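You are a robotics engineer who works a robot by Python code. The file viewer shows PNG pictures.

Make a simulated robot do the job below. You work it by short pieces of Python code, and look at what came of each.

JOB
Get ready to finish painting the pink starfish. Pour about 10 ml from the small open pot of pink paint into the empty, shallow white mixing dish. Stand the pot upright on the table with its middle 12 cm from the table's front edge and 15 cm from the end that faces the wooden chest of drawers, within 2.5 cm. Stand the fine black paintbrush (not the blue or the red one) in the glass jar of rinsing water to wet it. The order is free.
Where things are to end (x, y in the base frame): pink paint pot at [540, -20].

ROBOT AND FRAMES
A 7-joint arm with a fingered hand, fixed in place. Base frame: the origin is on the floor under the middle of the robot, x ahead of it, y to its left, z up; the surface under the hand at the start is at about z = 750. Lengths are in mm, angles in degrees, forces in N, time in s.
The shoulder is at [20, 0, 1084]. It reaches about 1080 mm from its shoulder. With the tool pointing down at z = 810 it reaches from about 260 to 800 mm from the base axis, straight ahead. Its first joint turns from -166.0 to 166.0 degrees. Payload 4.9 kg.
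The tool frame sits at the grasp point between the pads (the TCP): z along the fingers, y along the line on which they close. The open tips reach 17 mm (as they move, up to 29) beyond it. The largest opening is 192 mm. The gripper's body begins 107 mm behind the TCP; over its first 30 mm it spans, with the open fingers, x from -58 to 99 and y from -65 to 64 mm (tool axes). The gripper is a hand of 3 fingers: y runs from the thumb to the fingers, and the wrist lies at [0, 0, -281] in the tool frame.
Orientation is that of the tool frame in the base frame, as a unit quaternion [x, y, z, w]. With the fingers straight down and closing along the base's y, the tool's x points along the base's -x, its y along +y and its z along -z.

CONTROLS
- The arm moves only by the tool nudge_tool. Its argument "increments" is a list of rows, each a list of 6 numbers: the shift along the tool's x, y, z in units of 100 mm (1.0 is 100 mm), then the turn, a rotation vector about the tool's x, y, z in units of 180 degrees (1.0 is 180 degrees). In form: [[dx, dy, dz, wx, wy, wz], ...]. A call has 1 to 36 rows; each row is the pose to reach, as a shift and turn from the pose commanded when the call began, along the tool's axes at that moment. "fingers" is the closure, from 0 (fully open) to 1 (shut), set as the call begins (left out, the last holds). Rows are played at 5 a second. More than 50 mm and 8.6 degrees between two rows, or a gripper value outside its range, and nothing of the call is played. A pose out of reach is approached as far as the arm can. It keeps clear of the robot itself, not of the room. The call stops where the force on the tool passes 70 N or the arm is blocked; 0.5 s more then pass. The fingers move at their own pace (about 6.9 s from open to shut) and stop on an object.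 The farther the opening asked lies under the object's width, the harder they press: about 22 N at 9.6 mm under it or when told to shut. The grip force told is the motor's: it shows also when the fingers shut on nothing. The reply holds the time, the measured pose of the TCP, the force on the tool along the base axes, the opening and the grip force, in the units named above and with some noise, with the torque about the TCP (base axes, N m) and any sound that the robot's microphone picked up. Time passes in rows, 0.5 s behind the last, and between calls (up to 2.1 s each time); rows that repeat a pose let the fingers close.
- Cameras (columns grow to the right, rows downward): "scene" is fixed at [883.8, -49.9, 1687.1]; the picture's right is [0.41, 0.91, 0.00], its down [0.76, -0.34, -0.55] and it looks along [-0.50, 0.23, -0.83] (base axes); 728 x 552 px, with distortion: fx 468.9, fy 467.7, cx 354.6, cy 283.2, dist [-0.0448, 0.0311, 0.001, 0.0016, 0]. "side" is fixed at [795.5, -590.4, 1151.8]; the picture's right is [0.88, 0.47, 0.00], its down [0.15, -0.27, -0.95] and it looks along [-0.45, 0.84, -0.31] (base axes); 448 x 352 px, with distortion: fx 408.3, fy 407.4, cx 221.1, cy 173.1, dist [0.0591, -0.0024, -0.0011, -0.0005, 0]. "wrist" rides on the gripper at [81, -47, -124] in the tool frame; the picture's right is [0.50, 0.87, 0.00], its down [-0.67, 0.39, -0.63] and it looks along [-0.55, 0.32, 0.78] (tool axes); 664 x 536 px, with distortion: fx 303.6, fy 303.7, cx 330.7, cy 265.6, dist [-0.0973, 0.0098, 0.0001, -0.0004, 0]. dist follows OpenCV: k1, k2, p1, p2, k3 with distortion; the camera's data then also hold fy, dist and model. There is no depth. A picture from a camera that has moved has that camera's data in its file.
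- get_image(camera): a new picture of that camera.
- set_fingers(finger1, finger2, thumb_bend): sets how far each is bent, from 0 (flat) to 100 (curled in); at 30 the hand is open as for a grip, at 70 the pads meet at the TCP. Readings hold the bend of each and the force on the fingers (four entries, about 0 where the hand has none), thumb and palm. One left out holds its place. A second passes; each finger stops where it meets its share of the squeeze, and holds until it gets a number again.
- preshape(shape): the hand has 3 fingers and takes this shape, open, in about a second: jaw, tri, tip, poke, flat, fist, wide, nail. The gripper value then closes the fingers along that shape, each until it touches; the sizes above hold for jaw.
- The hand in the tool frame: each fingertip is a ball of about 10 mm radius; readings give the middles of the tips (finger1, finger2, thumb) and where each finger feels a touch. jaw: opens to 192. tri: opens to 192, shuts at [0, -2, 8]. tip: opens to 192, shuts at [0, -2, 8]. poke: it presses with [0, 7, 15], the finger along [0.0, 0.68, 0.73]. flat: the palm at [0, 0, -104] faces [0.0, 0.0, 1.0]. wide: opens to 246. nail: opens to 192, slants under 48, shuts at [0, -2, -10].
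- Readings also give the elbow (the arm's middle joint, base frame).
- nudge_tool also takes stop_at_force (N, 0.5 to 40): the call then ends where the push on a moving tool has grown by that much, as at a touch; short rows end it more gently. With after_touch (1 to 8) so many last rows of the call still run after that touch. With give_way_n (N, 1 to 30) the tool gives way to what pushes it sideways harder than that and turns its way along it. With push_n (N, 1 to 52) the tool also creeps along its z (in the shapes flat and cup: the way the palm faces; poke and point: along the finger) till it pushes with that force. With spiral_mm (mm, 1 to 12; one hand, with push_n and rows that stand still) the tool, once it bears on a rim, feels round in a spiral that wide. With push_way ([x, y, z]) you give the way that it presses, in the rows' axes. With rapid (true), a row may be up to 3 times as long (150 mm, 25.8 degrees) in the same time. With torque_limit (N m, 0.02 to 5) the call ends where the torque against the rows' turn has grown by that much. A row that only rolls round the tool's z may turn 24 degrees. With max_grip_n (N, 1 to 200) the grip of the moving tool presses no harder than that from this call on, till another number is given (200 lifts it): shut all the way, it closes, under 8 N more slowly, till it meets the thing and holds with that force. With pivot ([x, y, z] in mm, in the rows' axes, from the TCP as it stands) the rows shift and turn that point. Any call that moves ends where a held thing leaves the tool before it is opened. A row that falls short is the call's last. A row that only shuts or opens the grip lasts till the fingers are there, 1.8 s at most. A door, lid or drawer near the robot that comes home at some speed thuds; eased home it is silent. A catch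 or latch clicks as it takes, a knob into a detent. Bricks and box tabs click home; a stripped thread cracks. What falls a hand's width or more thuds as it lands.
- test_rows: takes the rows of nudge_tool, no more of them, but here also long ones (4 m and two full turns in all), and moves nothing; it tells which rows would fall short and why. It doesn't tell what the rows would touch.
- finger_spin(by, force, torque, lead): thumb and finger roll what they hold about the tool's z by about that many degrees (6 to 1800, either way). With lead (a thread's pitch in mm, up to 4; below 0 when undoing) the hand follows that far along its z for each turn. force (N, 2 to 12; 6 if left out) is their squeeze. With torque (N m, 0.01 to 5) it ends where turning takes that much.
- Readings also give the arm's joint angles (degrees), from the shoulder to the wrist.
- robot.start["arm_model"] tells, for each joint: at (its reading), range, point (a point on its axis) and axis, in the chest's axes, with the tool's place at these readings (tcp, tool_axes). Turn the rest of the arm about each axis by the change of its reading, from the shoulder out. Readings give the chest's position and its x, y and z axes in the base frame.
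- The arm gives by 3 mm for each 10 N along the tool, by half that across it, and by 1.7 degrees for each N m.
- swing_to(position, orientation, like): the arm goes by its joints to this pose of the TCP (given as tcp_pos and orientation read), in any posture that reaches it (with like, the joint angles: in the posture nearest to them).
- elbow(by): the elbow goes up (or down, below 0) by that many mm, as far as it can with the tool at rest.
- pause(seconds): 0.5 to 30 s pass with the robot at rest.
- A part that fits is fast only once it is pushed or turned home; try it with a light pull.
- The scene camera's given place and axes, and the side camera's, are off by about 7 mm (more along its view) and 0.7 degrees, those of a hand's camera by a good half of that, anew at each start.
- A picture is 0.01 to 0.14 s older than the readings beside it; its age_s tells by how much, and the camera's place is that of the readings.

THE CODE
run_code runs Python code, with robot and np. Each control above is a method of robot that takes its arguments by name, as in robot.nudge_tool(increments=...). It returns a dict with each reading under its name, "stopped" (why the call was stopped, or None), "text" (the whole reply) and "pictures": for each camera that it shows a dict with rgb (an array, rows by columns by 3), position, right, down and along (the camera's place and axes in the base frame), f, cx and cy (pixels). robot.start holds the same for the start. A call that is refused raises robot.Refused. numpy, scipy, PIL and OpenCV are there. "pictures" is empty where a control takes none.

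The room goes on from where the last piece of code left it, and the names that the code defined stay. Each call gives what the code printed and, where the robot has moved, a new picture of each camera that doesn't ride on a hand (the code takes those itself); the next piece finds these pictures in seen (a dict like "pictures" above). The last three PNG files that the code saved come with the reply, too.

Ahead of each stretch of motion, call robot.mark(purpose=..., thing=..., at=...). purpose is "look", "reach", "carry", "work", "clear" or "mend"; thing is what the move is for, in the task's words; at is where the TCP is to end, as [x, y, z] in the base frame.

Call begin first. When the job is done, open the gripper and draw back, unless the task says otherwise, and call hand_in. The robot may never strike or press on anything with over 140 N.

Request:
begin()

```text
The code runs in /workdir/runs/start0.
time: 0.0
tcp_pos: [312.5, 285.9, 1118.6]
orientation: [0.0, 1.0, 0.0, 0.0]
force: [-0.1, 0.2, -0.3]
wrist_torque: [0.01, 0.01, -0.02]
finger_gap: 191.8
finger_force: 0.0
shape: jaw
bend: [30.0, 30.0, 30.0]
finger forces: [0.0, 0.1, 0.1, 0.0, 0.0, 0.0]
fingertips: [[91.3, 52.5, 8.1], [-91.4, 53.3, 8.2], [0.1, -106.0, 7.7]]
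joint angles: [-54.0, -14.2, 10.4, 105.1, 0.0, 78.8, -36.0]
elbow: [12.8, -13.2, 1440.9]
chest position: [-0.1, 0.2, 1083.6]
chest axes: [[1.0, 0.0, 0.0], [0.0, 1.0, -0.0001], [0.0, 0.0001, 1.0]]
at 0 s; pictures: scene, side
```

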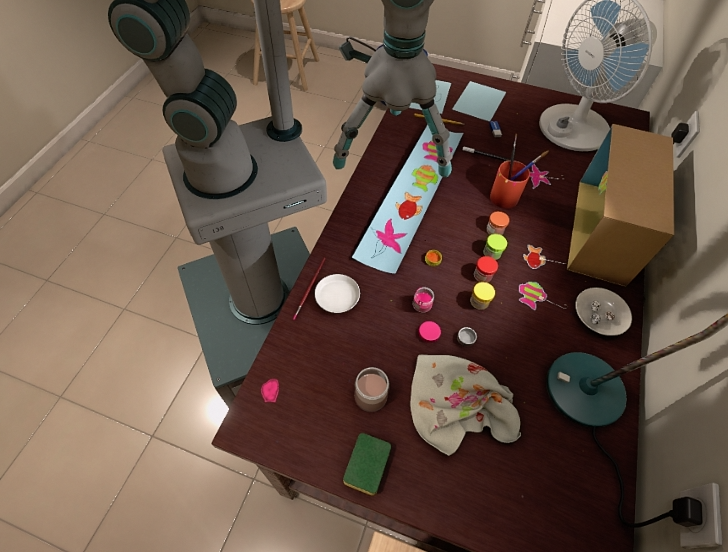

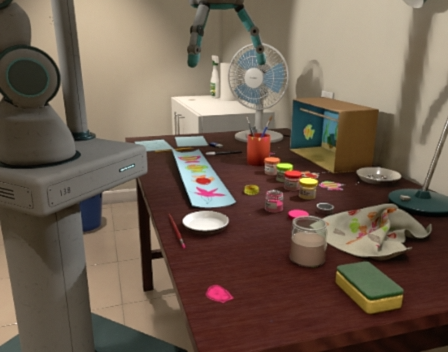

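```python
from PIL import Image
import cv2
print(robot.start.keys())
for k,v in robot.start.items():
    if k not in('pictures','text'): print(k,v)
for k,p in robot.start['pictures'].items():
    print(k,{a:b for a,b in p.items() if a!='rgb'})
sc=robot.get_image(camera='scene')
print(sc.keys())
def crop(rgb,box,s,name):
    im=Image.fromarray(np.asarray(rgb).astype(np.uint8)).crop(box)
    im=im.resize((int(im.width*s),int(im.height*s)),Image.BICUBIC); im.save(name)
S=robot.start['pictures']['scene'];D=robot.start['pictures']['side']
crop(S['rgb'],(400,100,600,260),5,'a.png')
crop(S['rgb'],(280,230,520,430),4,'b.png')
crop(D['rgb'],(150,100,350,280),5,'c.png')
```

```text
dict_keys(['stopped', 'text', 'time', 'tcp_pos', 'orientation', 'force', 'wrist_torque', 'finger_gap', 'finger_force', 'shape', 'bend', 'finger forces', 'fingertips', 'joint angles', 'elbow', 'chest position', 'chest axes', 'pictures', 'arm_model'])
stopped None
time 0.0
tcp_pos [312.5, 285.9, 1118.6]
orientation [0.0, 1.0, 0.0, 0.0]
force [-0.1, 0.2, -0.3]
wrist_torque [0.01, 0.01, -0.02]
finger_gap 191.8
finger_force 0.0
shape jaw
bend [30.0, 30.0, 30.0]
finger forces [0.0, 0.1, 0.1, 0.0, 0.0, 0.0]
fingertips [[91.3, 52.5, 8.1], [-91.4, 53.3, 8.2], [0.1, -106.0, 7.7]]
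joint angles [-54.0, -14.2, 10.4, 105.1, 0.0, 78.8, -36.0]
elbow [12.8, -13.2, 1440.9]
chest position [-0.1, 0.2, 1083.6]
chest axes [[1.0, 0.0, 0.0], [0.0, 1.0, -0.0001], [0.0, 0.0001, 1.0]]
arm_model {'at': [-54.0, -14.24, 10.35, 105.07, -0.01, 78.81, -36.0], 'range': [[-164.0, 164.0], [-84.0, 118.0], [-26.0, 95.0], [2.0, 147.0], [-164.0, 164.0], [-115.0, 115.0], [-172.0, 172.0]], 'point': [[20.0, -0.1, -173.2], [20.0, -0.1, 0.2], [-6.2, -36.1, 175.5], [9.9, -14.0, 358.7], [92.1, 99.2, 371.4], [312.5, 286.4, 315.9], [312.5, 286.4, 245.9]], 'axis': [[0.0, 0.0001, -1.0], [-0.809, 0.5878, 0.0], [-0.809, 0.5878, 0.0], [-0.809, 0.5878, 0.0], [0.5767, 0.7936, -0.1939], [-0.809, 0.5878, -0.0001], [0.0001, 0.0, -1.0]], 'slides': [False, False, False, False, False, False, False], 'tcp': [312.5, 286.4, 34.7], 'tool_axes': [[-1.0, 0.0, -0.0001], [0.0, 1.0, 0.0], [0.0001, 0.0, -1.0]]}
scene {'position': array([ 883.8,  -49.9, 1687.1]), 'right': array([0.4124, 0.911 , 0.    ]), 'down': array([ 0.76  , -0.3441, -0.5513]), 'along': array([-0.5022,  0.2274, -0.8343]), 'f': 468.9, 'cx': 354.6, 'cy': 283.2, 'fy': 467.7, 'dist': array([-0.0448,  0.0311,  0.001 ,  0.0016,  0.    ]), 'model': 'radial', 'age_s': 0.112}
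wrist {'position': array([ 231.7,  242. , 1241.3]), 'right': array([-0.5006,  0.8658, -0.0011]), 'down': array([0.6712, 0.3889, 0.631 ]), 'along': array([ 0.5467,  0.3151, -0.7758]), 'f': 303.6, 'cx': 330.7, 'cy': 265.6, 'fy': 303.7, 'dist': array([-0.0973,  0.0098,  0.0001, -0.0004,  0.    ]), 'model': 'radial', 'age_s': 0.026}
side {'position': array([ 795.5, -590.4, 1151.8]), 'right': array([0.8807, 0.4736, 0.    ]), 'down': array([ 0.1477, -0.2747, -0.9501]), 'along': array([-0.45  ,  0.8368, -0.3119]), 'f': 408.3, 'cx': 221.1, 'cy': 173.1, 'fy': 407.4, 'dist': array([ 0.0591, -0.0024, -0.0011, -0.0005,  0.    ]), 'model': 'radial', 'age_s': 0.12}
dict_keys(['stopped', 'text', 'taken', 'pictures'])
at 0 s; pictures: a.png, b.png, c.png
```

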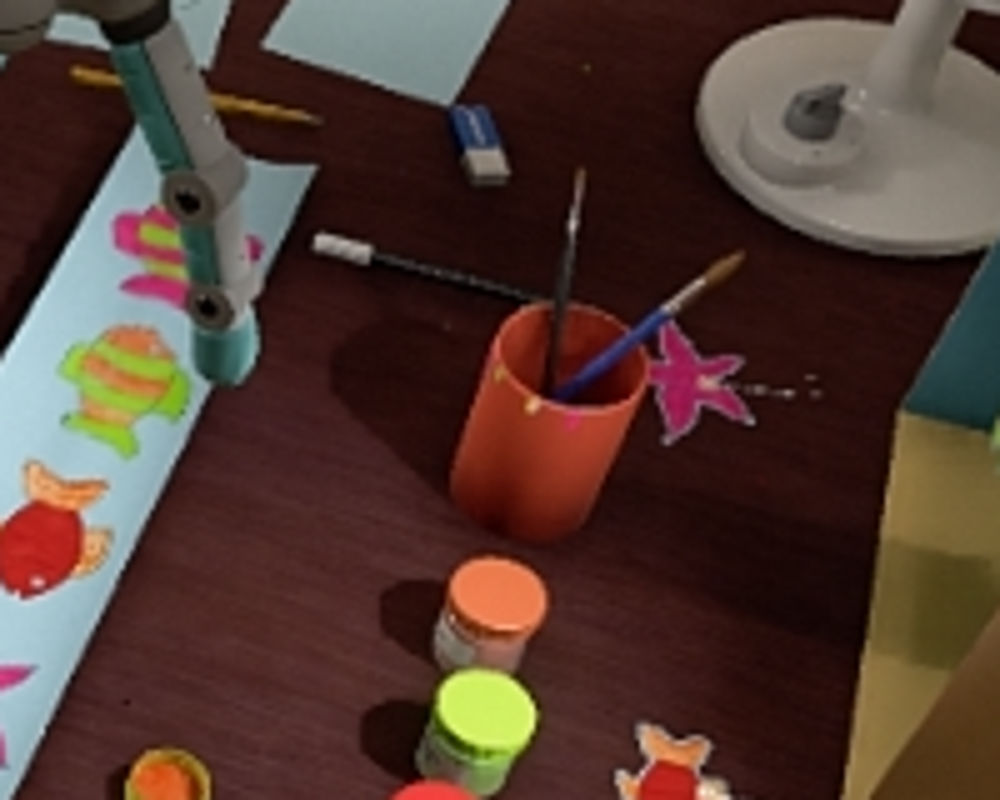

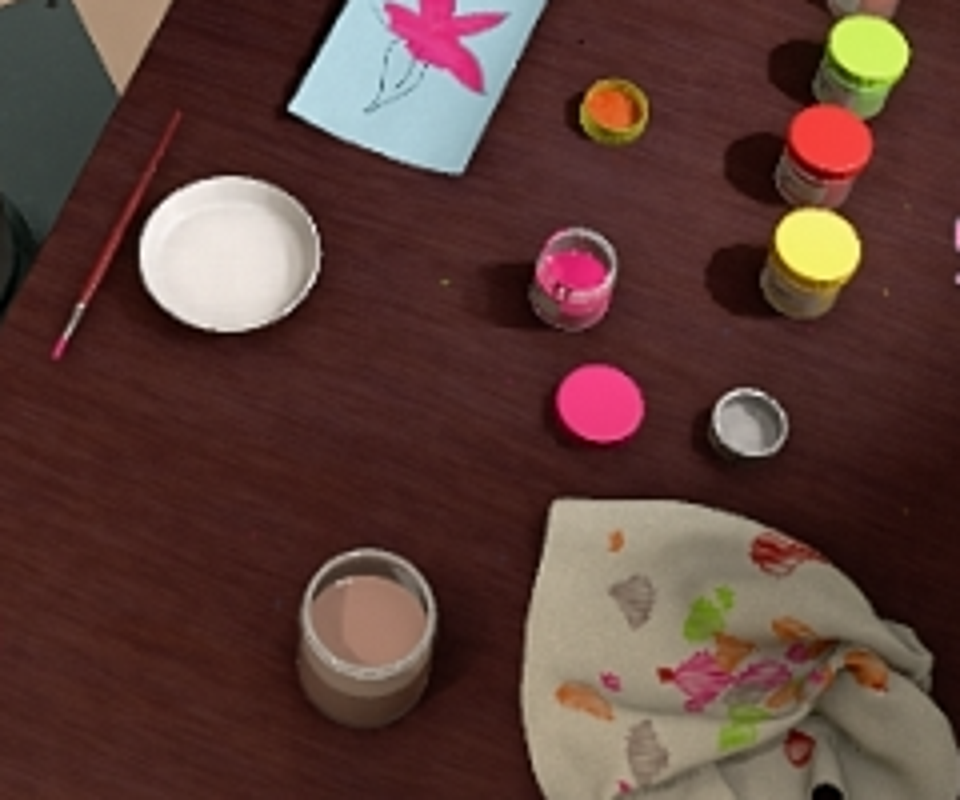

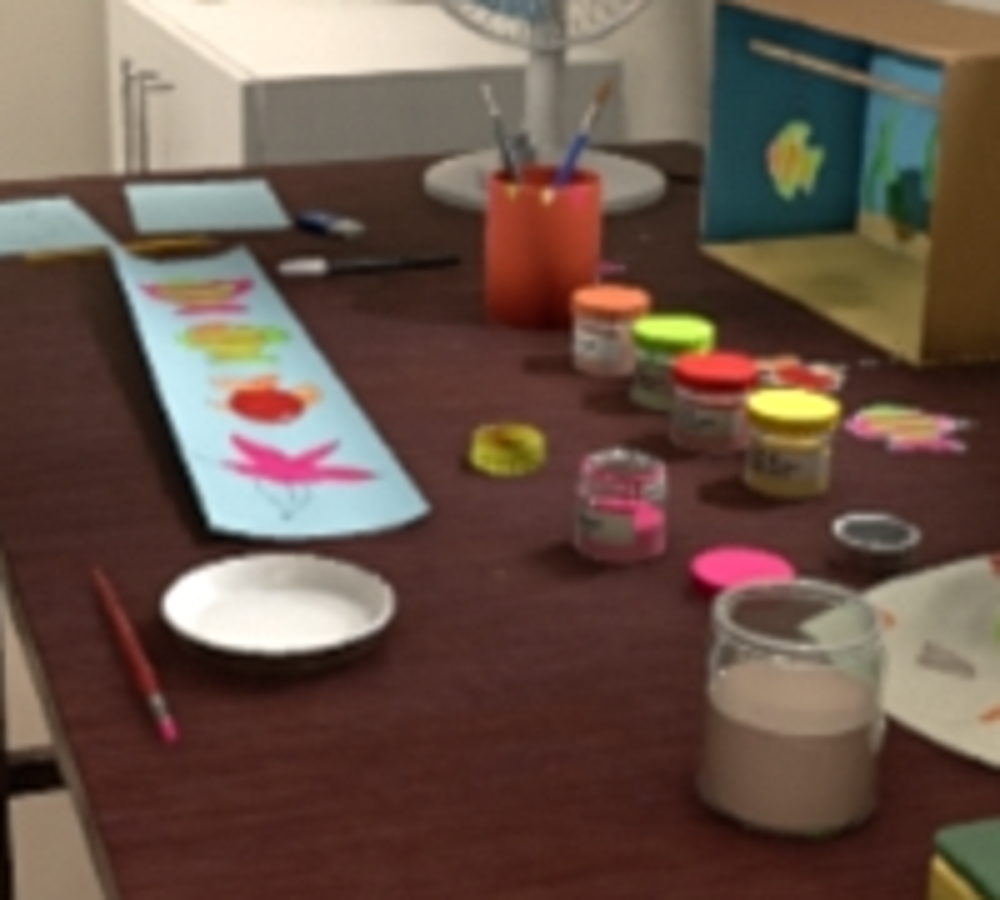

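```python
from scipy.spatial.transform import Rotation as Rot
np.set_printoptions(precision=1,suppress=True)
def KD(p): return np.array([[p['f'],0,p['cx']],[0,p.get('fy',p['f']),p['cy']],[0,0,1.]]),np.array(p['dist'],float)
def Rc(p): return np.array([p['right'],p['down'],p['along']],float)
def ray(p,uv):
    K,d=KD(p)
    n=cv2.undistortPointsIter(np.array([[uv]],float),K,d,None,None,(3,100,1e-9))[0,0]
    v=Rc(p).T@np.array([n[0],n[1],1]); return np.array(p['position'],float),v/np.linalg.norm(v)
def onz(p,uv,z):
    o,v=ray(p,uv); return o+v*(z-o[2])/v[2]
def proj(p,X):
    K,d=KD(p); X=np.atleast_2d(np.array(X,float))
    c=(X-p['position'])@Rc(p).T
    return cv2.projectPoints(c,np.zeros(3),np.zeros(3),K,d)[0][:,0]
def tri(*obs):
    A=np.zeros((3,3));b=np.zeros(3);rs=[]
    for p,uv in obs:
        o,v=ray(p,uv);M=np.eye(3)-np.outer(v,v);A+=M;b+=M@o;rs.append((o,M))
    X=np.linalg.solve(A,b); return X,[round(float(np.linalg.norm(M@(X-o))),1) for o,M in rs]
def avg(cam,n=8):
    ps=[robot.get_image(camera=cam)['pictures'][cam] for i in range(n)]
    p=dict(ps[-1]);p['rgb']=np.mean([q['rgb'] for q in ps],0)
    for k in ('position','right','down','along'): p[k]=np.mean([q[k] for q in ps],0)
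    return p
S=avg('scene');D=avg('side');W0=avg('wrist')
a=lambda x,y:(400+x/5-.5,100+y/5-.5)
b=lambda x,y:(280+x/4-.5,230+y/4-.5)
c=lambda x,y:(150+x/5-.5,100+y/5-.5)
for n,s,d in [('black tip',a(582,168),c(484,85)),('blue tip',a(743,254),c(611,80)),('cup rim',a(572,355),c(544,180)),('pot rim',b(577,263),c(622,465)),('dish',b(230,253),c(279,603)),('jar rim',b(369,612),c(797,612)),('red tip',b(57,357),c(172,740)),('red end',b(179,112),c(97,568)),('pinklid',b(600,403),c(743,567)),('yellow',b(818,246),c(793,405)),('strip',b(462,175),c(430,512))]:
    print(n,*tri((S,s),(D,d)))
for uv in [(213,444),(300,270),(400,80),(400,532),(635,540),(650,110)]: print(uv,onz(S,uv,750))
print(proj(S,[540,-20,750]))
crop(W0['rgb'],(0,0,664,536),1.6,'a.png')
crop(S['rgb'],(0,0,728,552),1.6,'b.png')
```

```text
black tip [169.2 739.8 892.9] [14.5, 14.5]
blue tip [256.7 771.5 896.9] [11.6, 11.6]
cup rim [235.1 704.6 835.5] [12.2, 12.2]
pot rim [445.6 325.6 784.9] [9.4, 9.4]
dish [341.4 157.2 754.5] [10.2, 10.2]
jar rim [595.8 121.6 819.4] [8.4, 8.4]
red tip [357.7  41.7 742.2] [9.8, 9.8]
red end [226.4 172.3 743.1] [11.0, 11.0]
pinklid [516.4 306.1 751.2] [10.3, 10.3]
yellow [493.6 455.8 785.5] [10.4, 10.4]
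strip [344.1 309.1 746.5] [11.0, 11.0]
(213, 444) [ 550.6 -204.9  750. ]
(300, 270) [229.4  99.9 750. ]
(400, 80) [-373.6  688.3  750. ]
(400, 532) [838.8  59.  750. ]
(635, 540) [1023.1  432.5  750. ]
(650, 110) [  99.2 1352.2  750. ]
[[299.  402.1]]
at 0 s; pictures: a.png, b.png
```

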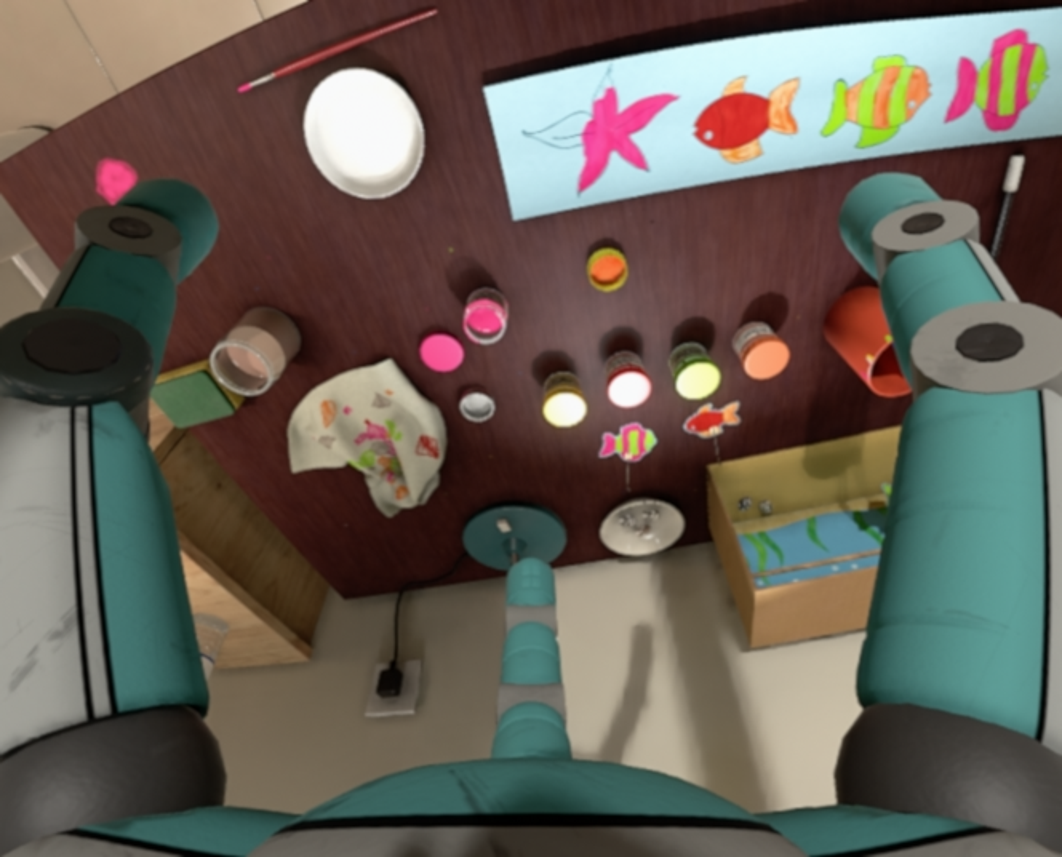

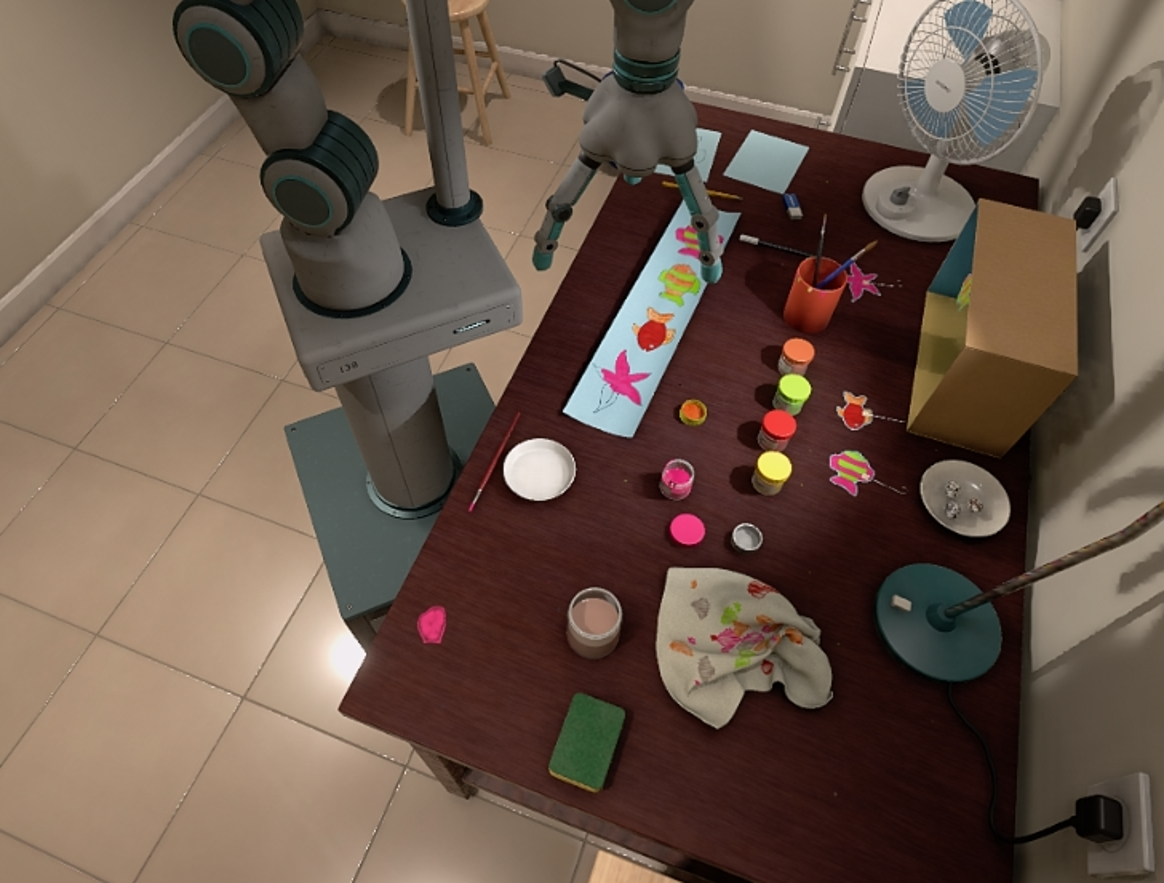

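```python
from PIL import ImageDraw
def zoom(p,box,s,name,pts=None,gamma=1.0,lines=None):
    r=np.asarray(p['rgb'],float); r=255*(np.clip(r,0,255)/255)**gamma
    im=Image.fromarray(r.astype(np.uint8)).crop(box)
    im=im.resize((int(im.width*s),int(im.height*s)),Image.BICUBIC)
    d=ImageDraw.Draw(im)
    f=lambda u,v:((u+.5-box[0])*s,(v+.5-box[1])*s)
    if pts is not None:
        for u,v in pts:
            x,y=f(u,v); d.ellipse([x-1.5,y-1.5,x+1.5,y+1.5],fill=(0,255,0))
    if lines is not None:
        for L in lines: d.line([f(*q) for q in L],fill=(0,255,255))
    im.save(name)
zoom(S,(300,20,520,220),5,'a.png',gamma=.8)
zoom(D,(120,0,340,180),5,'b.png',gamma=.8)
zoom(W0,(120,0,420,280),4,'c.png',gamma=.8)
```

```text
at 0 s; pictures: a.png, b.png, c.png
```

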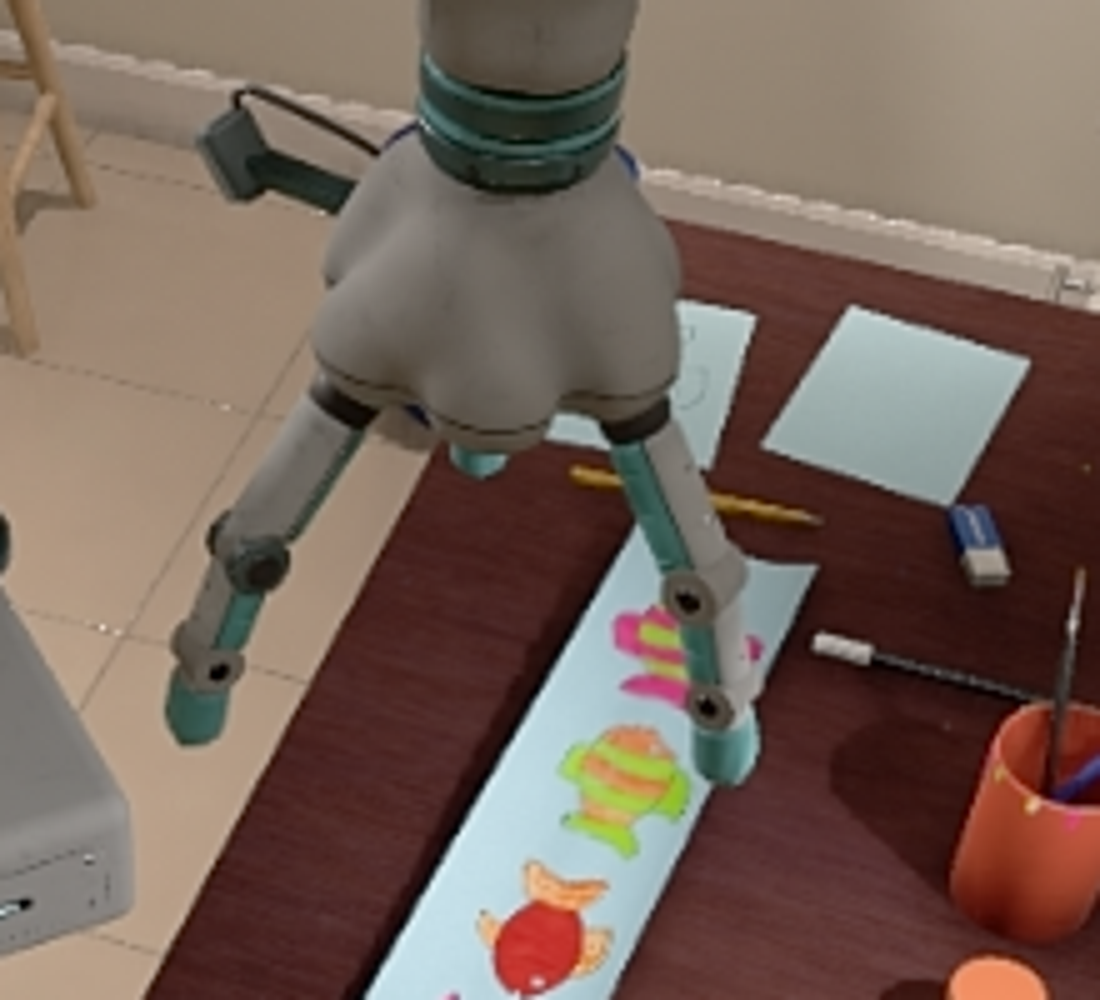

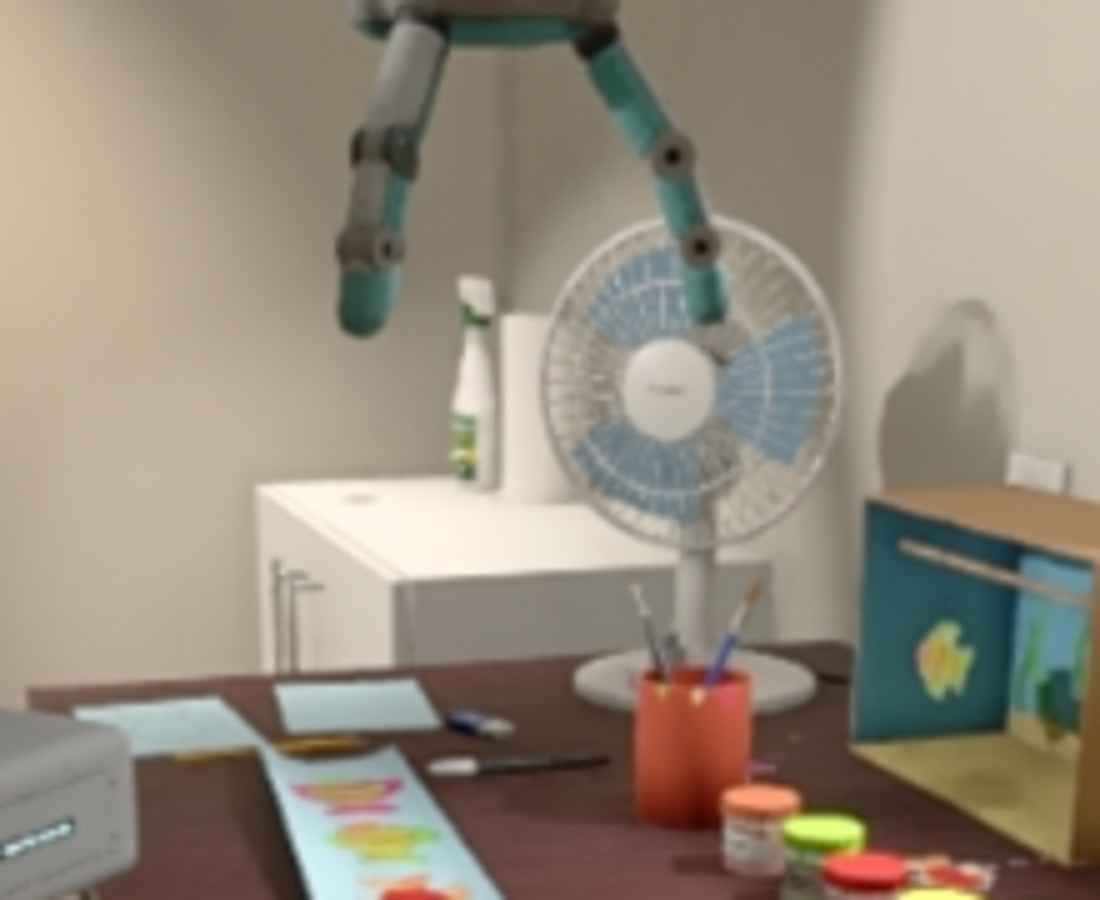

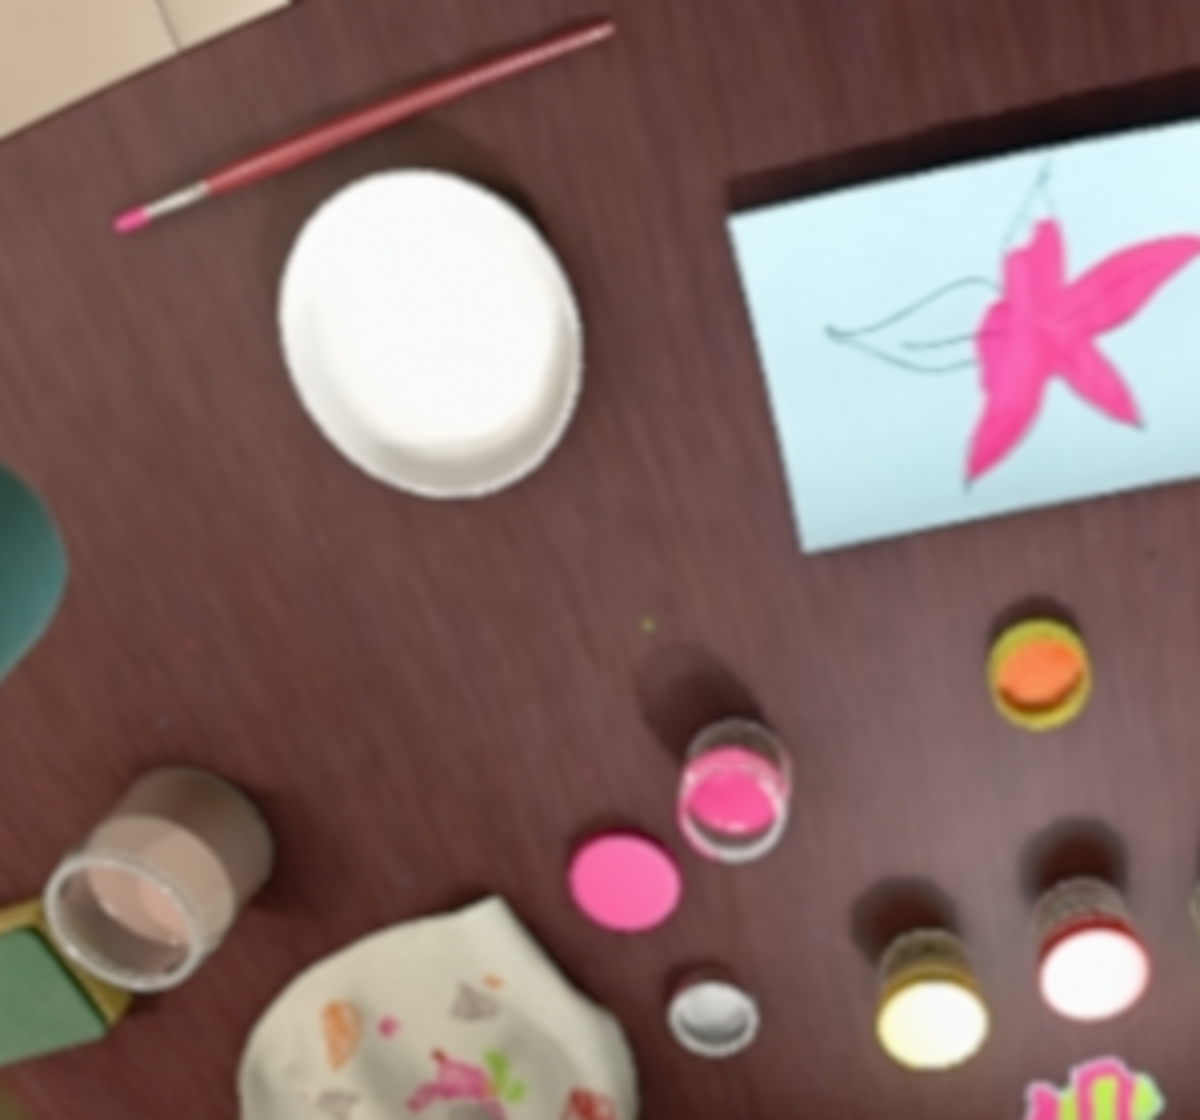

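```python
zoom(S,(200,330,540,552),3.5,'a.png',gamma=.8)
zoom(D,(150,150,448,352),4,'b.png',gamma=.8)
zoom(W0,(364,0,664,360),3,'c.png',gamma=.8)
```

```text
at 0 s; pictures: a.png, b.png, c.png
```

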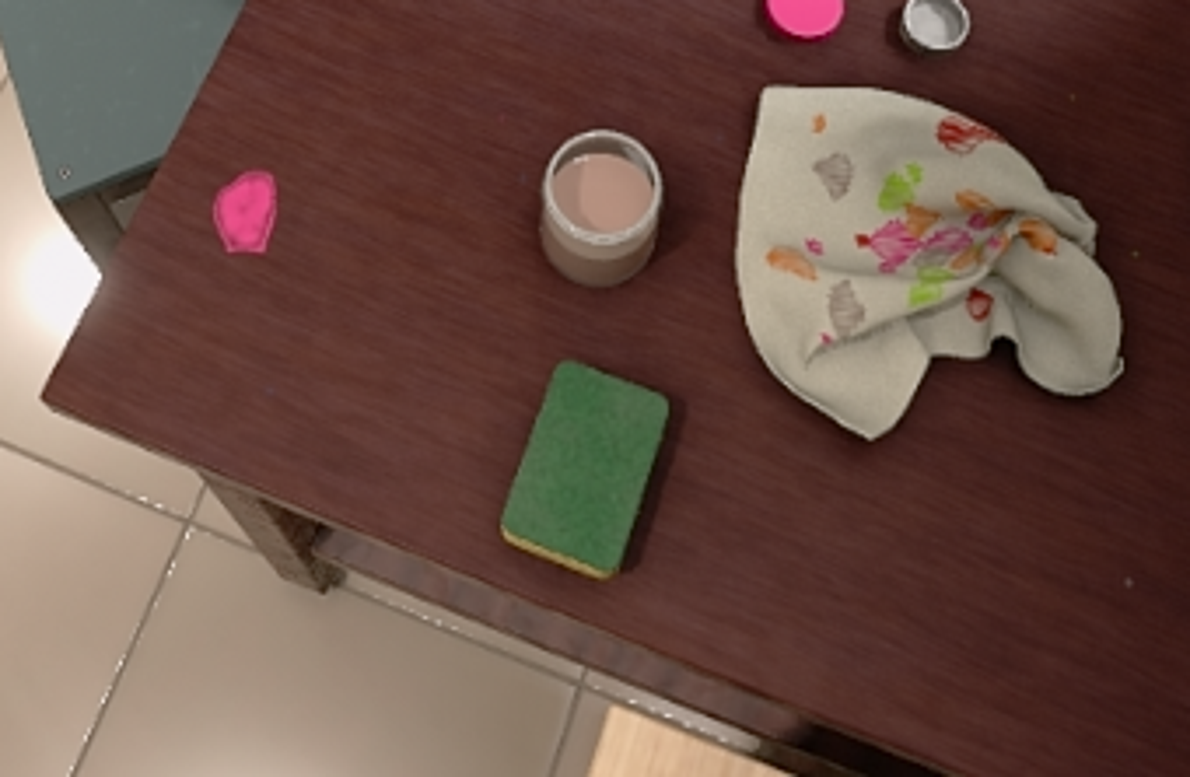

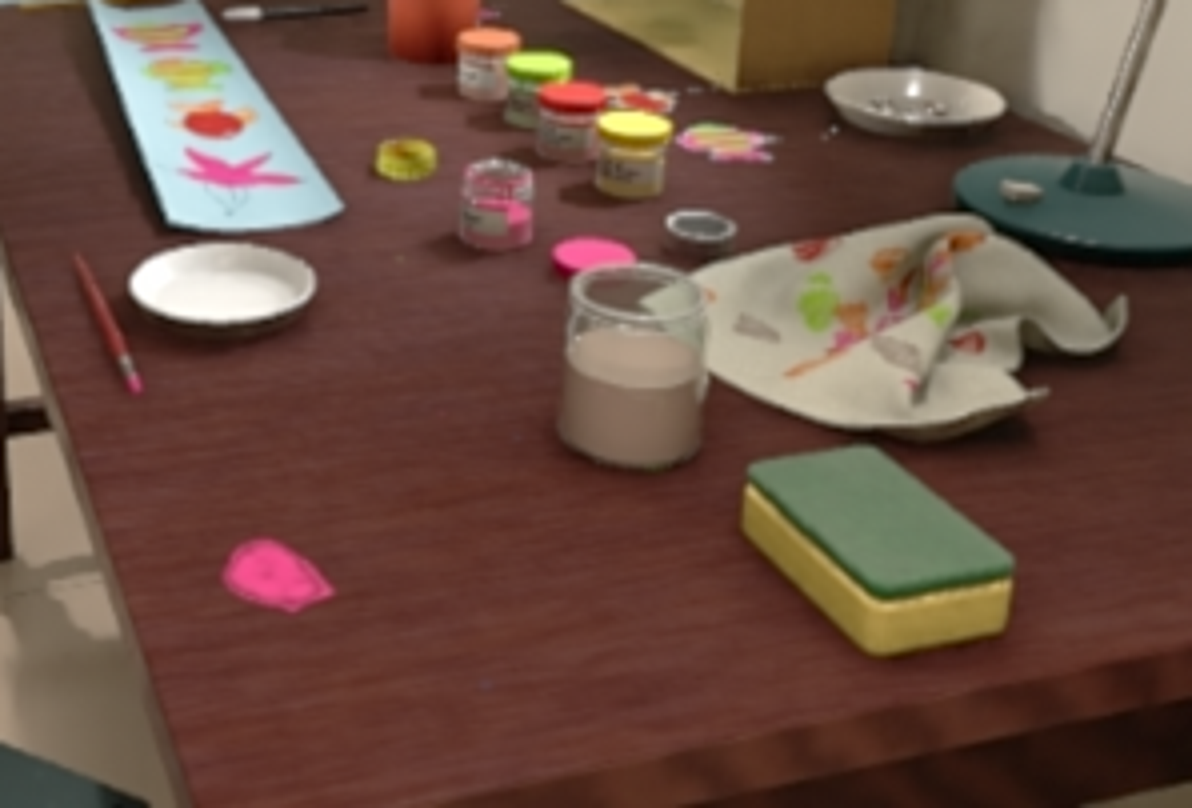

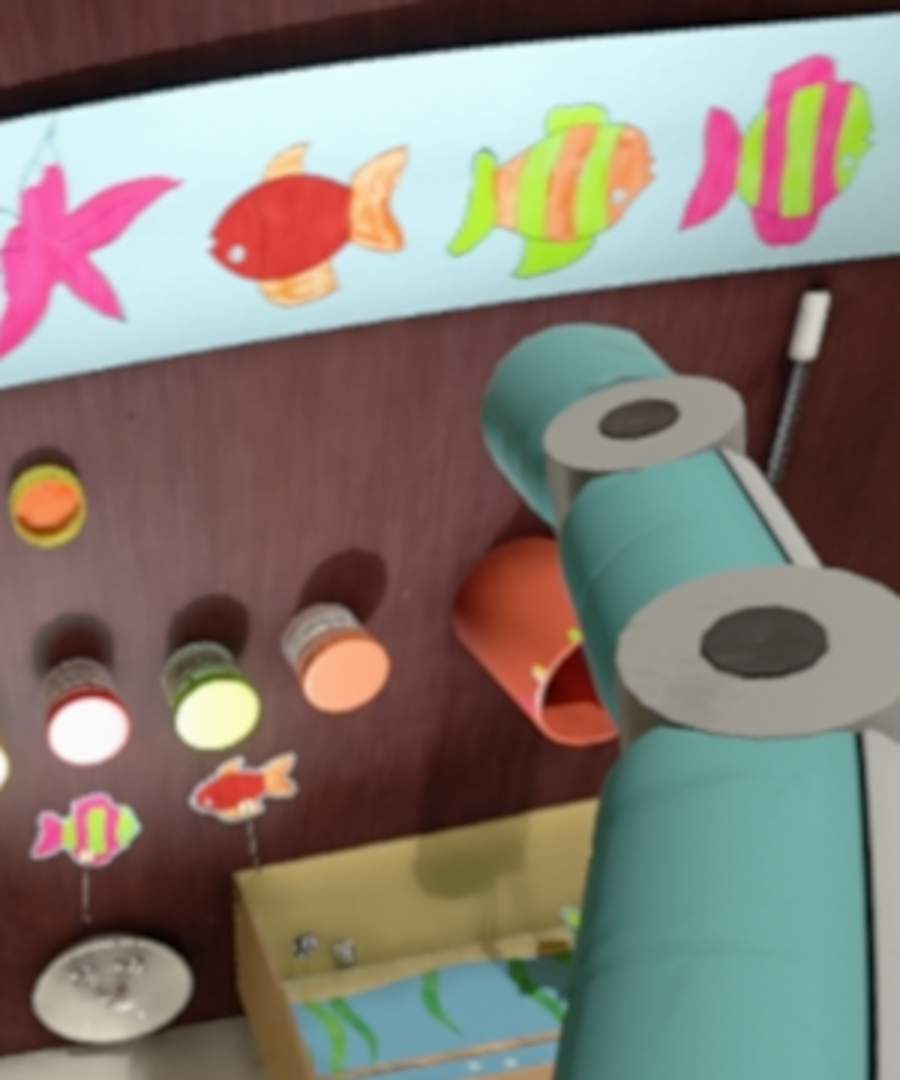

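```python
from scipy.optimize import least_squares
Z=lambda x0,y0,s:(lambda x,y:(x0+x/s-.5,y0+y/s-.5))
s1=Z(300,20,5);d1=Z(120,0,5);w1=Z(120,0,4);s2=Z(200,330,3.5);d2=Z(150,150,4);w2=Z(364,0,3);f16=Z(0,0,1.6)
VIEWS={'S':(S,'scene'),'D':(D,'side'),'W0':(W0,'wrist')}
OBS={
'blacktip':{'S':a(582,168),'D':c(484,85)},
'bluetip':{'S':a(743,254),'D':c(611,80)},
'cuprim':{'S':a(572,355),'D':c(544,180)},
'potrim':{'S':b(577,263),'D':c(622,465),'W0':w1(732,813)},
'dish':{'S':b(230,253),'D':c(279,603),'W0':w1(430,338)},
'jarrim':{'S':b(369,612),'D':c(797,612),'W0':w1(124,919)},
'redtip':{'S':b(57,358),'D':c(172,742),'W0':w1(115,227)},
'redend':{'S':b(179,111),'D':c(97,567),'W0':w1(614,27)},
'pinklid':{'S':b(600,402),'D':c(743,565),'W0':w1(625,882)},
'yellow':{'S':b(818,245),'D':c(793,404),'W0':w1(932,1023)},
'red':{'S':b(830,139),'D':c(716,366),'W0':w1(1093,974)},
'green':{'S':b(869,48),'D':c(674,327),'W0':w2(216,713)},
'orange':{'S':a(498,594),'D':c(611,295),'W0':w2(345,675)},
'stripR':{'S':b(463,175),'D':c(430,512),'W0':w1(803,553)},
'stripL':{'S':b(288,108),'D':c(211,528),'W0':w1(727,216)},
'speck':{'S':b(445,282),'D':d2(401,259),'W0':w1(648,625)},
'tin':{'S':b(749,423),'D':c(876,533),'W0':w1(714,1018)},
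'blob':{'S':s2(246,213),'D':d2(275,575),'W0':f16(116,180)},
'eye':{'S':s1(538,983),'W0':w2(236,253)},
'eye2':{'S':s1(655,748),'W0':w2(619,196)},
'pencap':{'S':s1(842,650),'D':d1(452,767),'W0':w2(810,326)},
'drip':{'S':a(533,404),'D':c(548,195),'W0':w2(539,673)},
'pap1':{'S':s1(762,446),'D':d1(285,732)},
'pap2':{'S':s1(948,505),'D':d1(443,727)},
'pap3':{'S':s1(1031,360),'D':d1(416,680)},
'pap4':{'S':s1(851,305),'D':d1(274,685)},
'clothc':{'S':s2(763,87),'W0':w1(499,897)},
'switch':{'S':f16(901,603),'D':d2(1021,188),'W0':f16(504,526)},
'boxc':{'S':f16(907,431),'D':d2(737,91),'W0':w2(236,873)},
}
ONT=['speck','blob','pap1','pap2','pap3','pap4','boxc']
R0=Rot.from_quat([0,1,0,0]).as_matrix();P0=np.array([312.5,286.2,1118.5])
FIX=[('S',s1(197,718),P0+R0@[0,-106,8]),('S',s1(724,760),P0+R0@[-92,53,8]),('S',s1(478,452),P0+R0@[92,53,8]),('D',d1(363,313),P0+R0@[0,-106,8]),('D',d1(706,304),P0+R0@[-92,53,8])]
def corr(p,x):
    q=dict(p);R=Rc(p);u,_,vt=np.linalg.svd(R);R=u@vt
    q['position']=np.array(p['position'])+R.T@x[:3]
    R2=Rot.from_rotvec(np.radians(x[3:])).as_matrix()@R
    q['right'],q['down'],q['along']=R2;return q
def bundle(show=True):
    global CAL,PT,ZT
    names=list(OBS);X0=[tri(*[(VIEWS[v][0],uv) for v,uv in OBS[n].items()])[0] for n in names]
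    def f(x):
        cal={'scene':x[:6],'side':x[6:12],'wrist':x[12:18]};V={k:corr(p,cal[t]) for k,(p,t) in VIEWS.items()}
        r=[x[:6]/[5,5,8,.5,.5,.5],x[6:12]/[5,5,8,.5,.5,.5],x[12:18]/[3,3,4,.3,.3,.3],[(x[18]-750)/4]]
        for i,n in enumerate(names):
            X=x[19+3*i:22+3*i]
            for v,uv in OBS[n].items(): r.append((proj(V[v],X)[0]-uv)/.5)
            if n in ONT: r.append([(X[2]-x[18]-.3)/.7])
        for v,uv,X in FIX: r.append((proj(V[v],X)[0]-uv)/.8)
        return np.concatenate(r)
    s=least_squares(f,np.r_[np.zeros(18),750,np.ravel(X0)],loss='soft_l1',f_scale=2)
    x=s.x;CAL={'scene':x[:6],'side':x[6:12],'wrist':x[12:18]};ZT=x[18];PT={n:x[19+3*i:22+3*i] for i,n in enumerate(names)}
    print({k:np.round(v,2).tolist() for k,v in CAL.items()},ZT,s.cost)
    if show:
        for n in names: print(n,PT[n],[(v,np.round(proj(corr(VIEWS[v][0],CAL[VIEWS[v][1]]),PT[n])[0]-uv,1).tolist()) for v,uv in OBS[n].items()])
    for v,uv,X in FIX: print(v,proj(corr(VIEWS[v][0],CAL[VIEWS[v][1]]),X)[0]-uv)
bundle()
```

```text
{'scene': [-2.52, 3.92, -3.1, 0.79, -0.34, 0.16], 'side': [4.39, -0.77, 0.46, -0.39, 0.22, -0.06], 'wrist': [0.35, 0.79, 7.39, -0.1, 0.26, -0.13]} 750.178057430309 24.597636997550527
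blacktip [187.4 718.7 902.7] [('S', [0.4, 0.5]), ('D', [-1.1, -0.4])]
bluetip [274.2 750.5 906.9] [('S', [0.0, 0.1]), ('D', [-0.1, -0.1])]
cuprim [253.4 684.8 846.3] [('S', [0.1, 0.1]), ('D', [-0.2, -0.1])]
potrim [458.2 317.3 792.5] [('S', [0.3, -0.7]), ('D', [0.2, 0.5]), ('W0', [-0.3, -0.0])]
dish [358.1 147.  764.9] [('S', [-0.3, 0.0]), ('D', [-0.2, -0.0]), ('W0', [0.1, 0.2])]
jarrim [606.5 114.6 826.6] [('S', [-0.4, -0.4]), ('D', [0.0, 0.4]), ('W0', [0.1, 0.5])]
redtip [376.8  31.9 754.1] [('S', [-0.6, 0.5]), ('D', [0.3, -0.4]), ('W0', [0.3, -0.2])]
redend [245.  163.7 753.1] [('S', [0.6, -0.1]), ('D', [-0.0, 0.1]), ('W0', [-0.2, -0.1])]
pinklid [528.7 296.4 761.4] [('S', [-0.1, -0.1]), ('D', [-0.1, 0.1]), ('W0', [0.0, 0.2])]
yellow [506.2 443.7 795.5] [('S', [-0.2, 0.0]), ('D', [-0.0, 0.1]), ('W0', [0.1, 0.2])]
red [447.3 490.5 795.5] [('S', [-0.0, 0.0]), ('D', [0.1, -0.1]), ('W0', [0.0, -0.1])]
green [399.7 549.1 795.5] [('S', [-0.2, -0.1]), ('D', [-0.2, 0.3]), ('W0', [0.1, 0.3])]
orange [340.8 595.5 796.7] [('S', [-0.1, -0.2]), ('D', [0.0, 0.2]), ('W0', [-0.0, 0.1])]
stripR [362.  297.  758.3] [('S', [-0.1, 0.3]), ('D', [0.3, -0.3]), ('W0', [0.1, -0.2])]
stripL [275.5 220.9 760.1] [('S', [-0.3, 0.4]), ('D', [0.1, -0.3]), ('W0', [0.2, -0.1])]
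speck [420.  257.  750.5] [('S', [0.2, 0.2]), ('D', [-0.0, -0.2]), ('W0', [-0.0, -0.2])]
tin [575.1 363.9 763.7] [('S', [0.0, 0.1]), ('D', [0.2, -0.3]), ('W0', [0.0, -0.3])]
blob [511.5 -70.1 750.5] [('S', [0.1, -0.1]), ('D', [-0.3, 0.1]), ('W0', [-0.0, 0.2])]
eye [207.6 411.6 749.4] [('S', [-0.2, 0.1]), ('W0', [0.1, 0.1])]
eye2 [ 82.7 551.9 753. ] [('S', [-0.2, 0.1]), ('W0', [0.1, 0.1])]
pencap [ 57.7 691.4 757.5] [('S', [0.1, -0.5]), ('D', [0.2, 0.1]), ('W0', [-0.2, -0.1])]
drip [273.4 647.1 845.3] [('S', [-0.0, 0.1]), ('D', [0.0, 0.0]), ('W0', [0.0, 0.0])]
pap1 [-131.1  750.3  750.4] [('S', [-0.4, -0.3]), ('D', [0.6, -0.1])]
pap2 [-31.8 826.7 750.5] [('S', [0.2, 0.3]), ('D', [-0.5, -0.3])]
pap3 [-135.9  959.8  750.6] [('S', [0.1, 0.0]), ('D', [-0.1, 0.3])]
pap4 [-235.6  883.2  750.5] [('S', [-0.1, -0.2]), ('D', [0.2, 0.3])]
clothc [567.8 248.  755.5] [('S', [0.8, -0.1]), ('W0', [-0.4, -0.4])]
switch [742.2 489.1 777.2] [('S', [-0.1, -0.0]), ('D', [0.3, -0.2]), ('W0', [0.0, -0.2])]
boxc [516.6 690.2 750.5] [('S', [0.3, -0.1]), ('D', [-0.4, 0.1]), ('W0', [-0.2, -0.0])]
S [-0.1  0.3]
S [-0.4 -0.2]
S [0.4 0. ]
D [0.1 0.2]
D [ 0.7 -0.1]
at 0 s; pictures: none, as the robot has not moved
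```

```python
Sc=corr(S,CAL['scene']);Dc=corr(D,CAL['side']);Wc=corr(W0,CAL['wrist'])
def circ(c,r,z,n=48): 
    t=np.linspace(0,2*np.pi,n);return np.c_[c[0]+r*np.cos(t),c[1]+r*np.sin(t),np.full(n,z)]
def view(p,X,h,s,name,curves=None,gamma=.8):
    u,v=np.round(proj(p,X)[0]).astype(int)
    zoom(p,(u-h,v-h,u+h,v+h),s,name,pts=None if curves is None else np.vstack([proj(p,q) for q in curves]),gamma=gamma);return (u-h,v-h,s)
def mosaic(files,name,cols=None):
    ims=[Image.open(f) for f in files];cols=cols or len(ims);w=max(i.width for i in ims);h=max(i.height for i in ims)
    M=Image.new('RGB',(w*cols,h*((len(ims)+cols-1)//cols)))
    for k,i in enumerate(ims): M.paste(i,(w*(k%cols),h*(k//cols)))
    M.save(name)
pc=PT['potrim']
cv=[circ(pc,20,750,24),circ(pc,18,793,24)]
fs=[]
for j,cu in enumerate([None,cv]):
  for k,p in enumerate([Sc,Dc,Wc]):
    print(view(p,[pc[0],pc[1],772],20,12,f't{j}{k}.bmp',cu));fs.append(f't{j}{k}.bmp')
mosaic(fs,'a.png',3)
fs=[]
for k,p in enumerate([Sc,Dc]):
    print(view(p,[240,700,840],45,8,f't{k}.bmp',[circ(PT['cuprim'],38,846,24),circ(PT['cuprim'],38,750,24)]));fs.append(f't{k}.bmp')
mosaic(fs,'b.png')
fs=[]
for k,p in enumerate([Sc,Dc,Wc]):
    print(view(p,[606,114,790],40,6,f't{k}.bmp',[circ(PT['jarrim'],30,827,24),circ(PT['jarrim'],33,750,24)]));fs.append(f't{k}.bmp')
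for k,p in enumerate([Sc,Dc,Wc]):
    print(view(p,PT['dish'],48,5,f'u{k}.bmp',[circ(PT['dish'],50,765,24)],gamma=2));fs.append(f'u{k}.bmp')
mosaic(fs,'c.png',3)
```

```text
(np.int64(403), np.int64(279), 12)
(np.int64(254), np.int64(181), 12)
(np.int64(283), np.int64(177), 12)
(np.int64(403), np.int64(279), 12)
(np.int64(254), np.int64(181), 12)
(np.int64(283), np.int64(177), 12)
(np.int64(470), np.int64(122), 8)
(np.int64(211), np.int64(91), 8)
(np.int64(330), np.int64(349), 6)
(np.int64(267), np.int64(200), 6)
(np.int64(120), np.int64(178), 6)
(np.int64(289), np.int64(245), 5)
(np.int64(157), np.int64(172), 5)
(np.int64(179), np.int64(36), 5)
at 0 s; pictures: a.png, b.png, c.png
```

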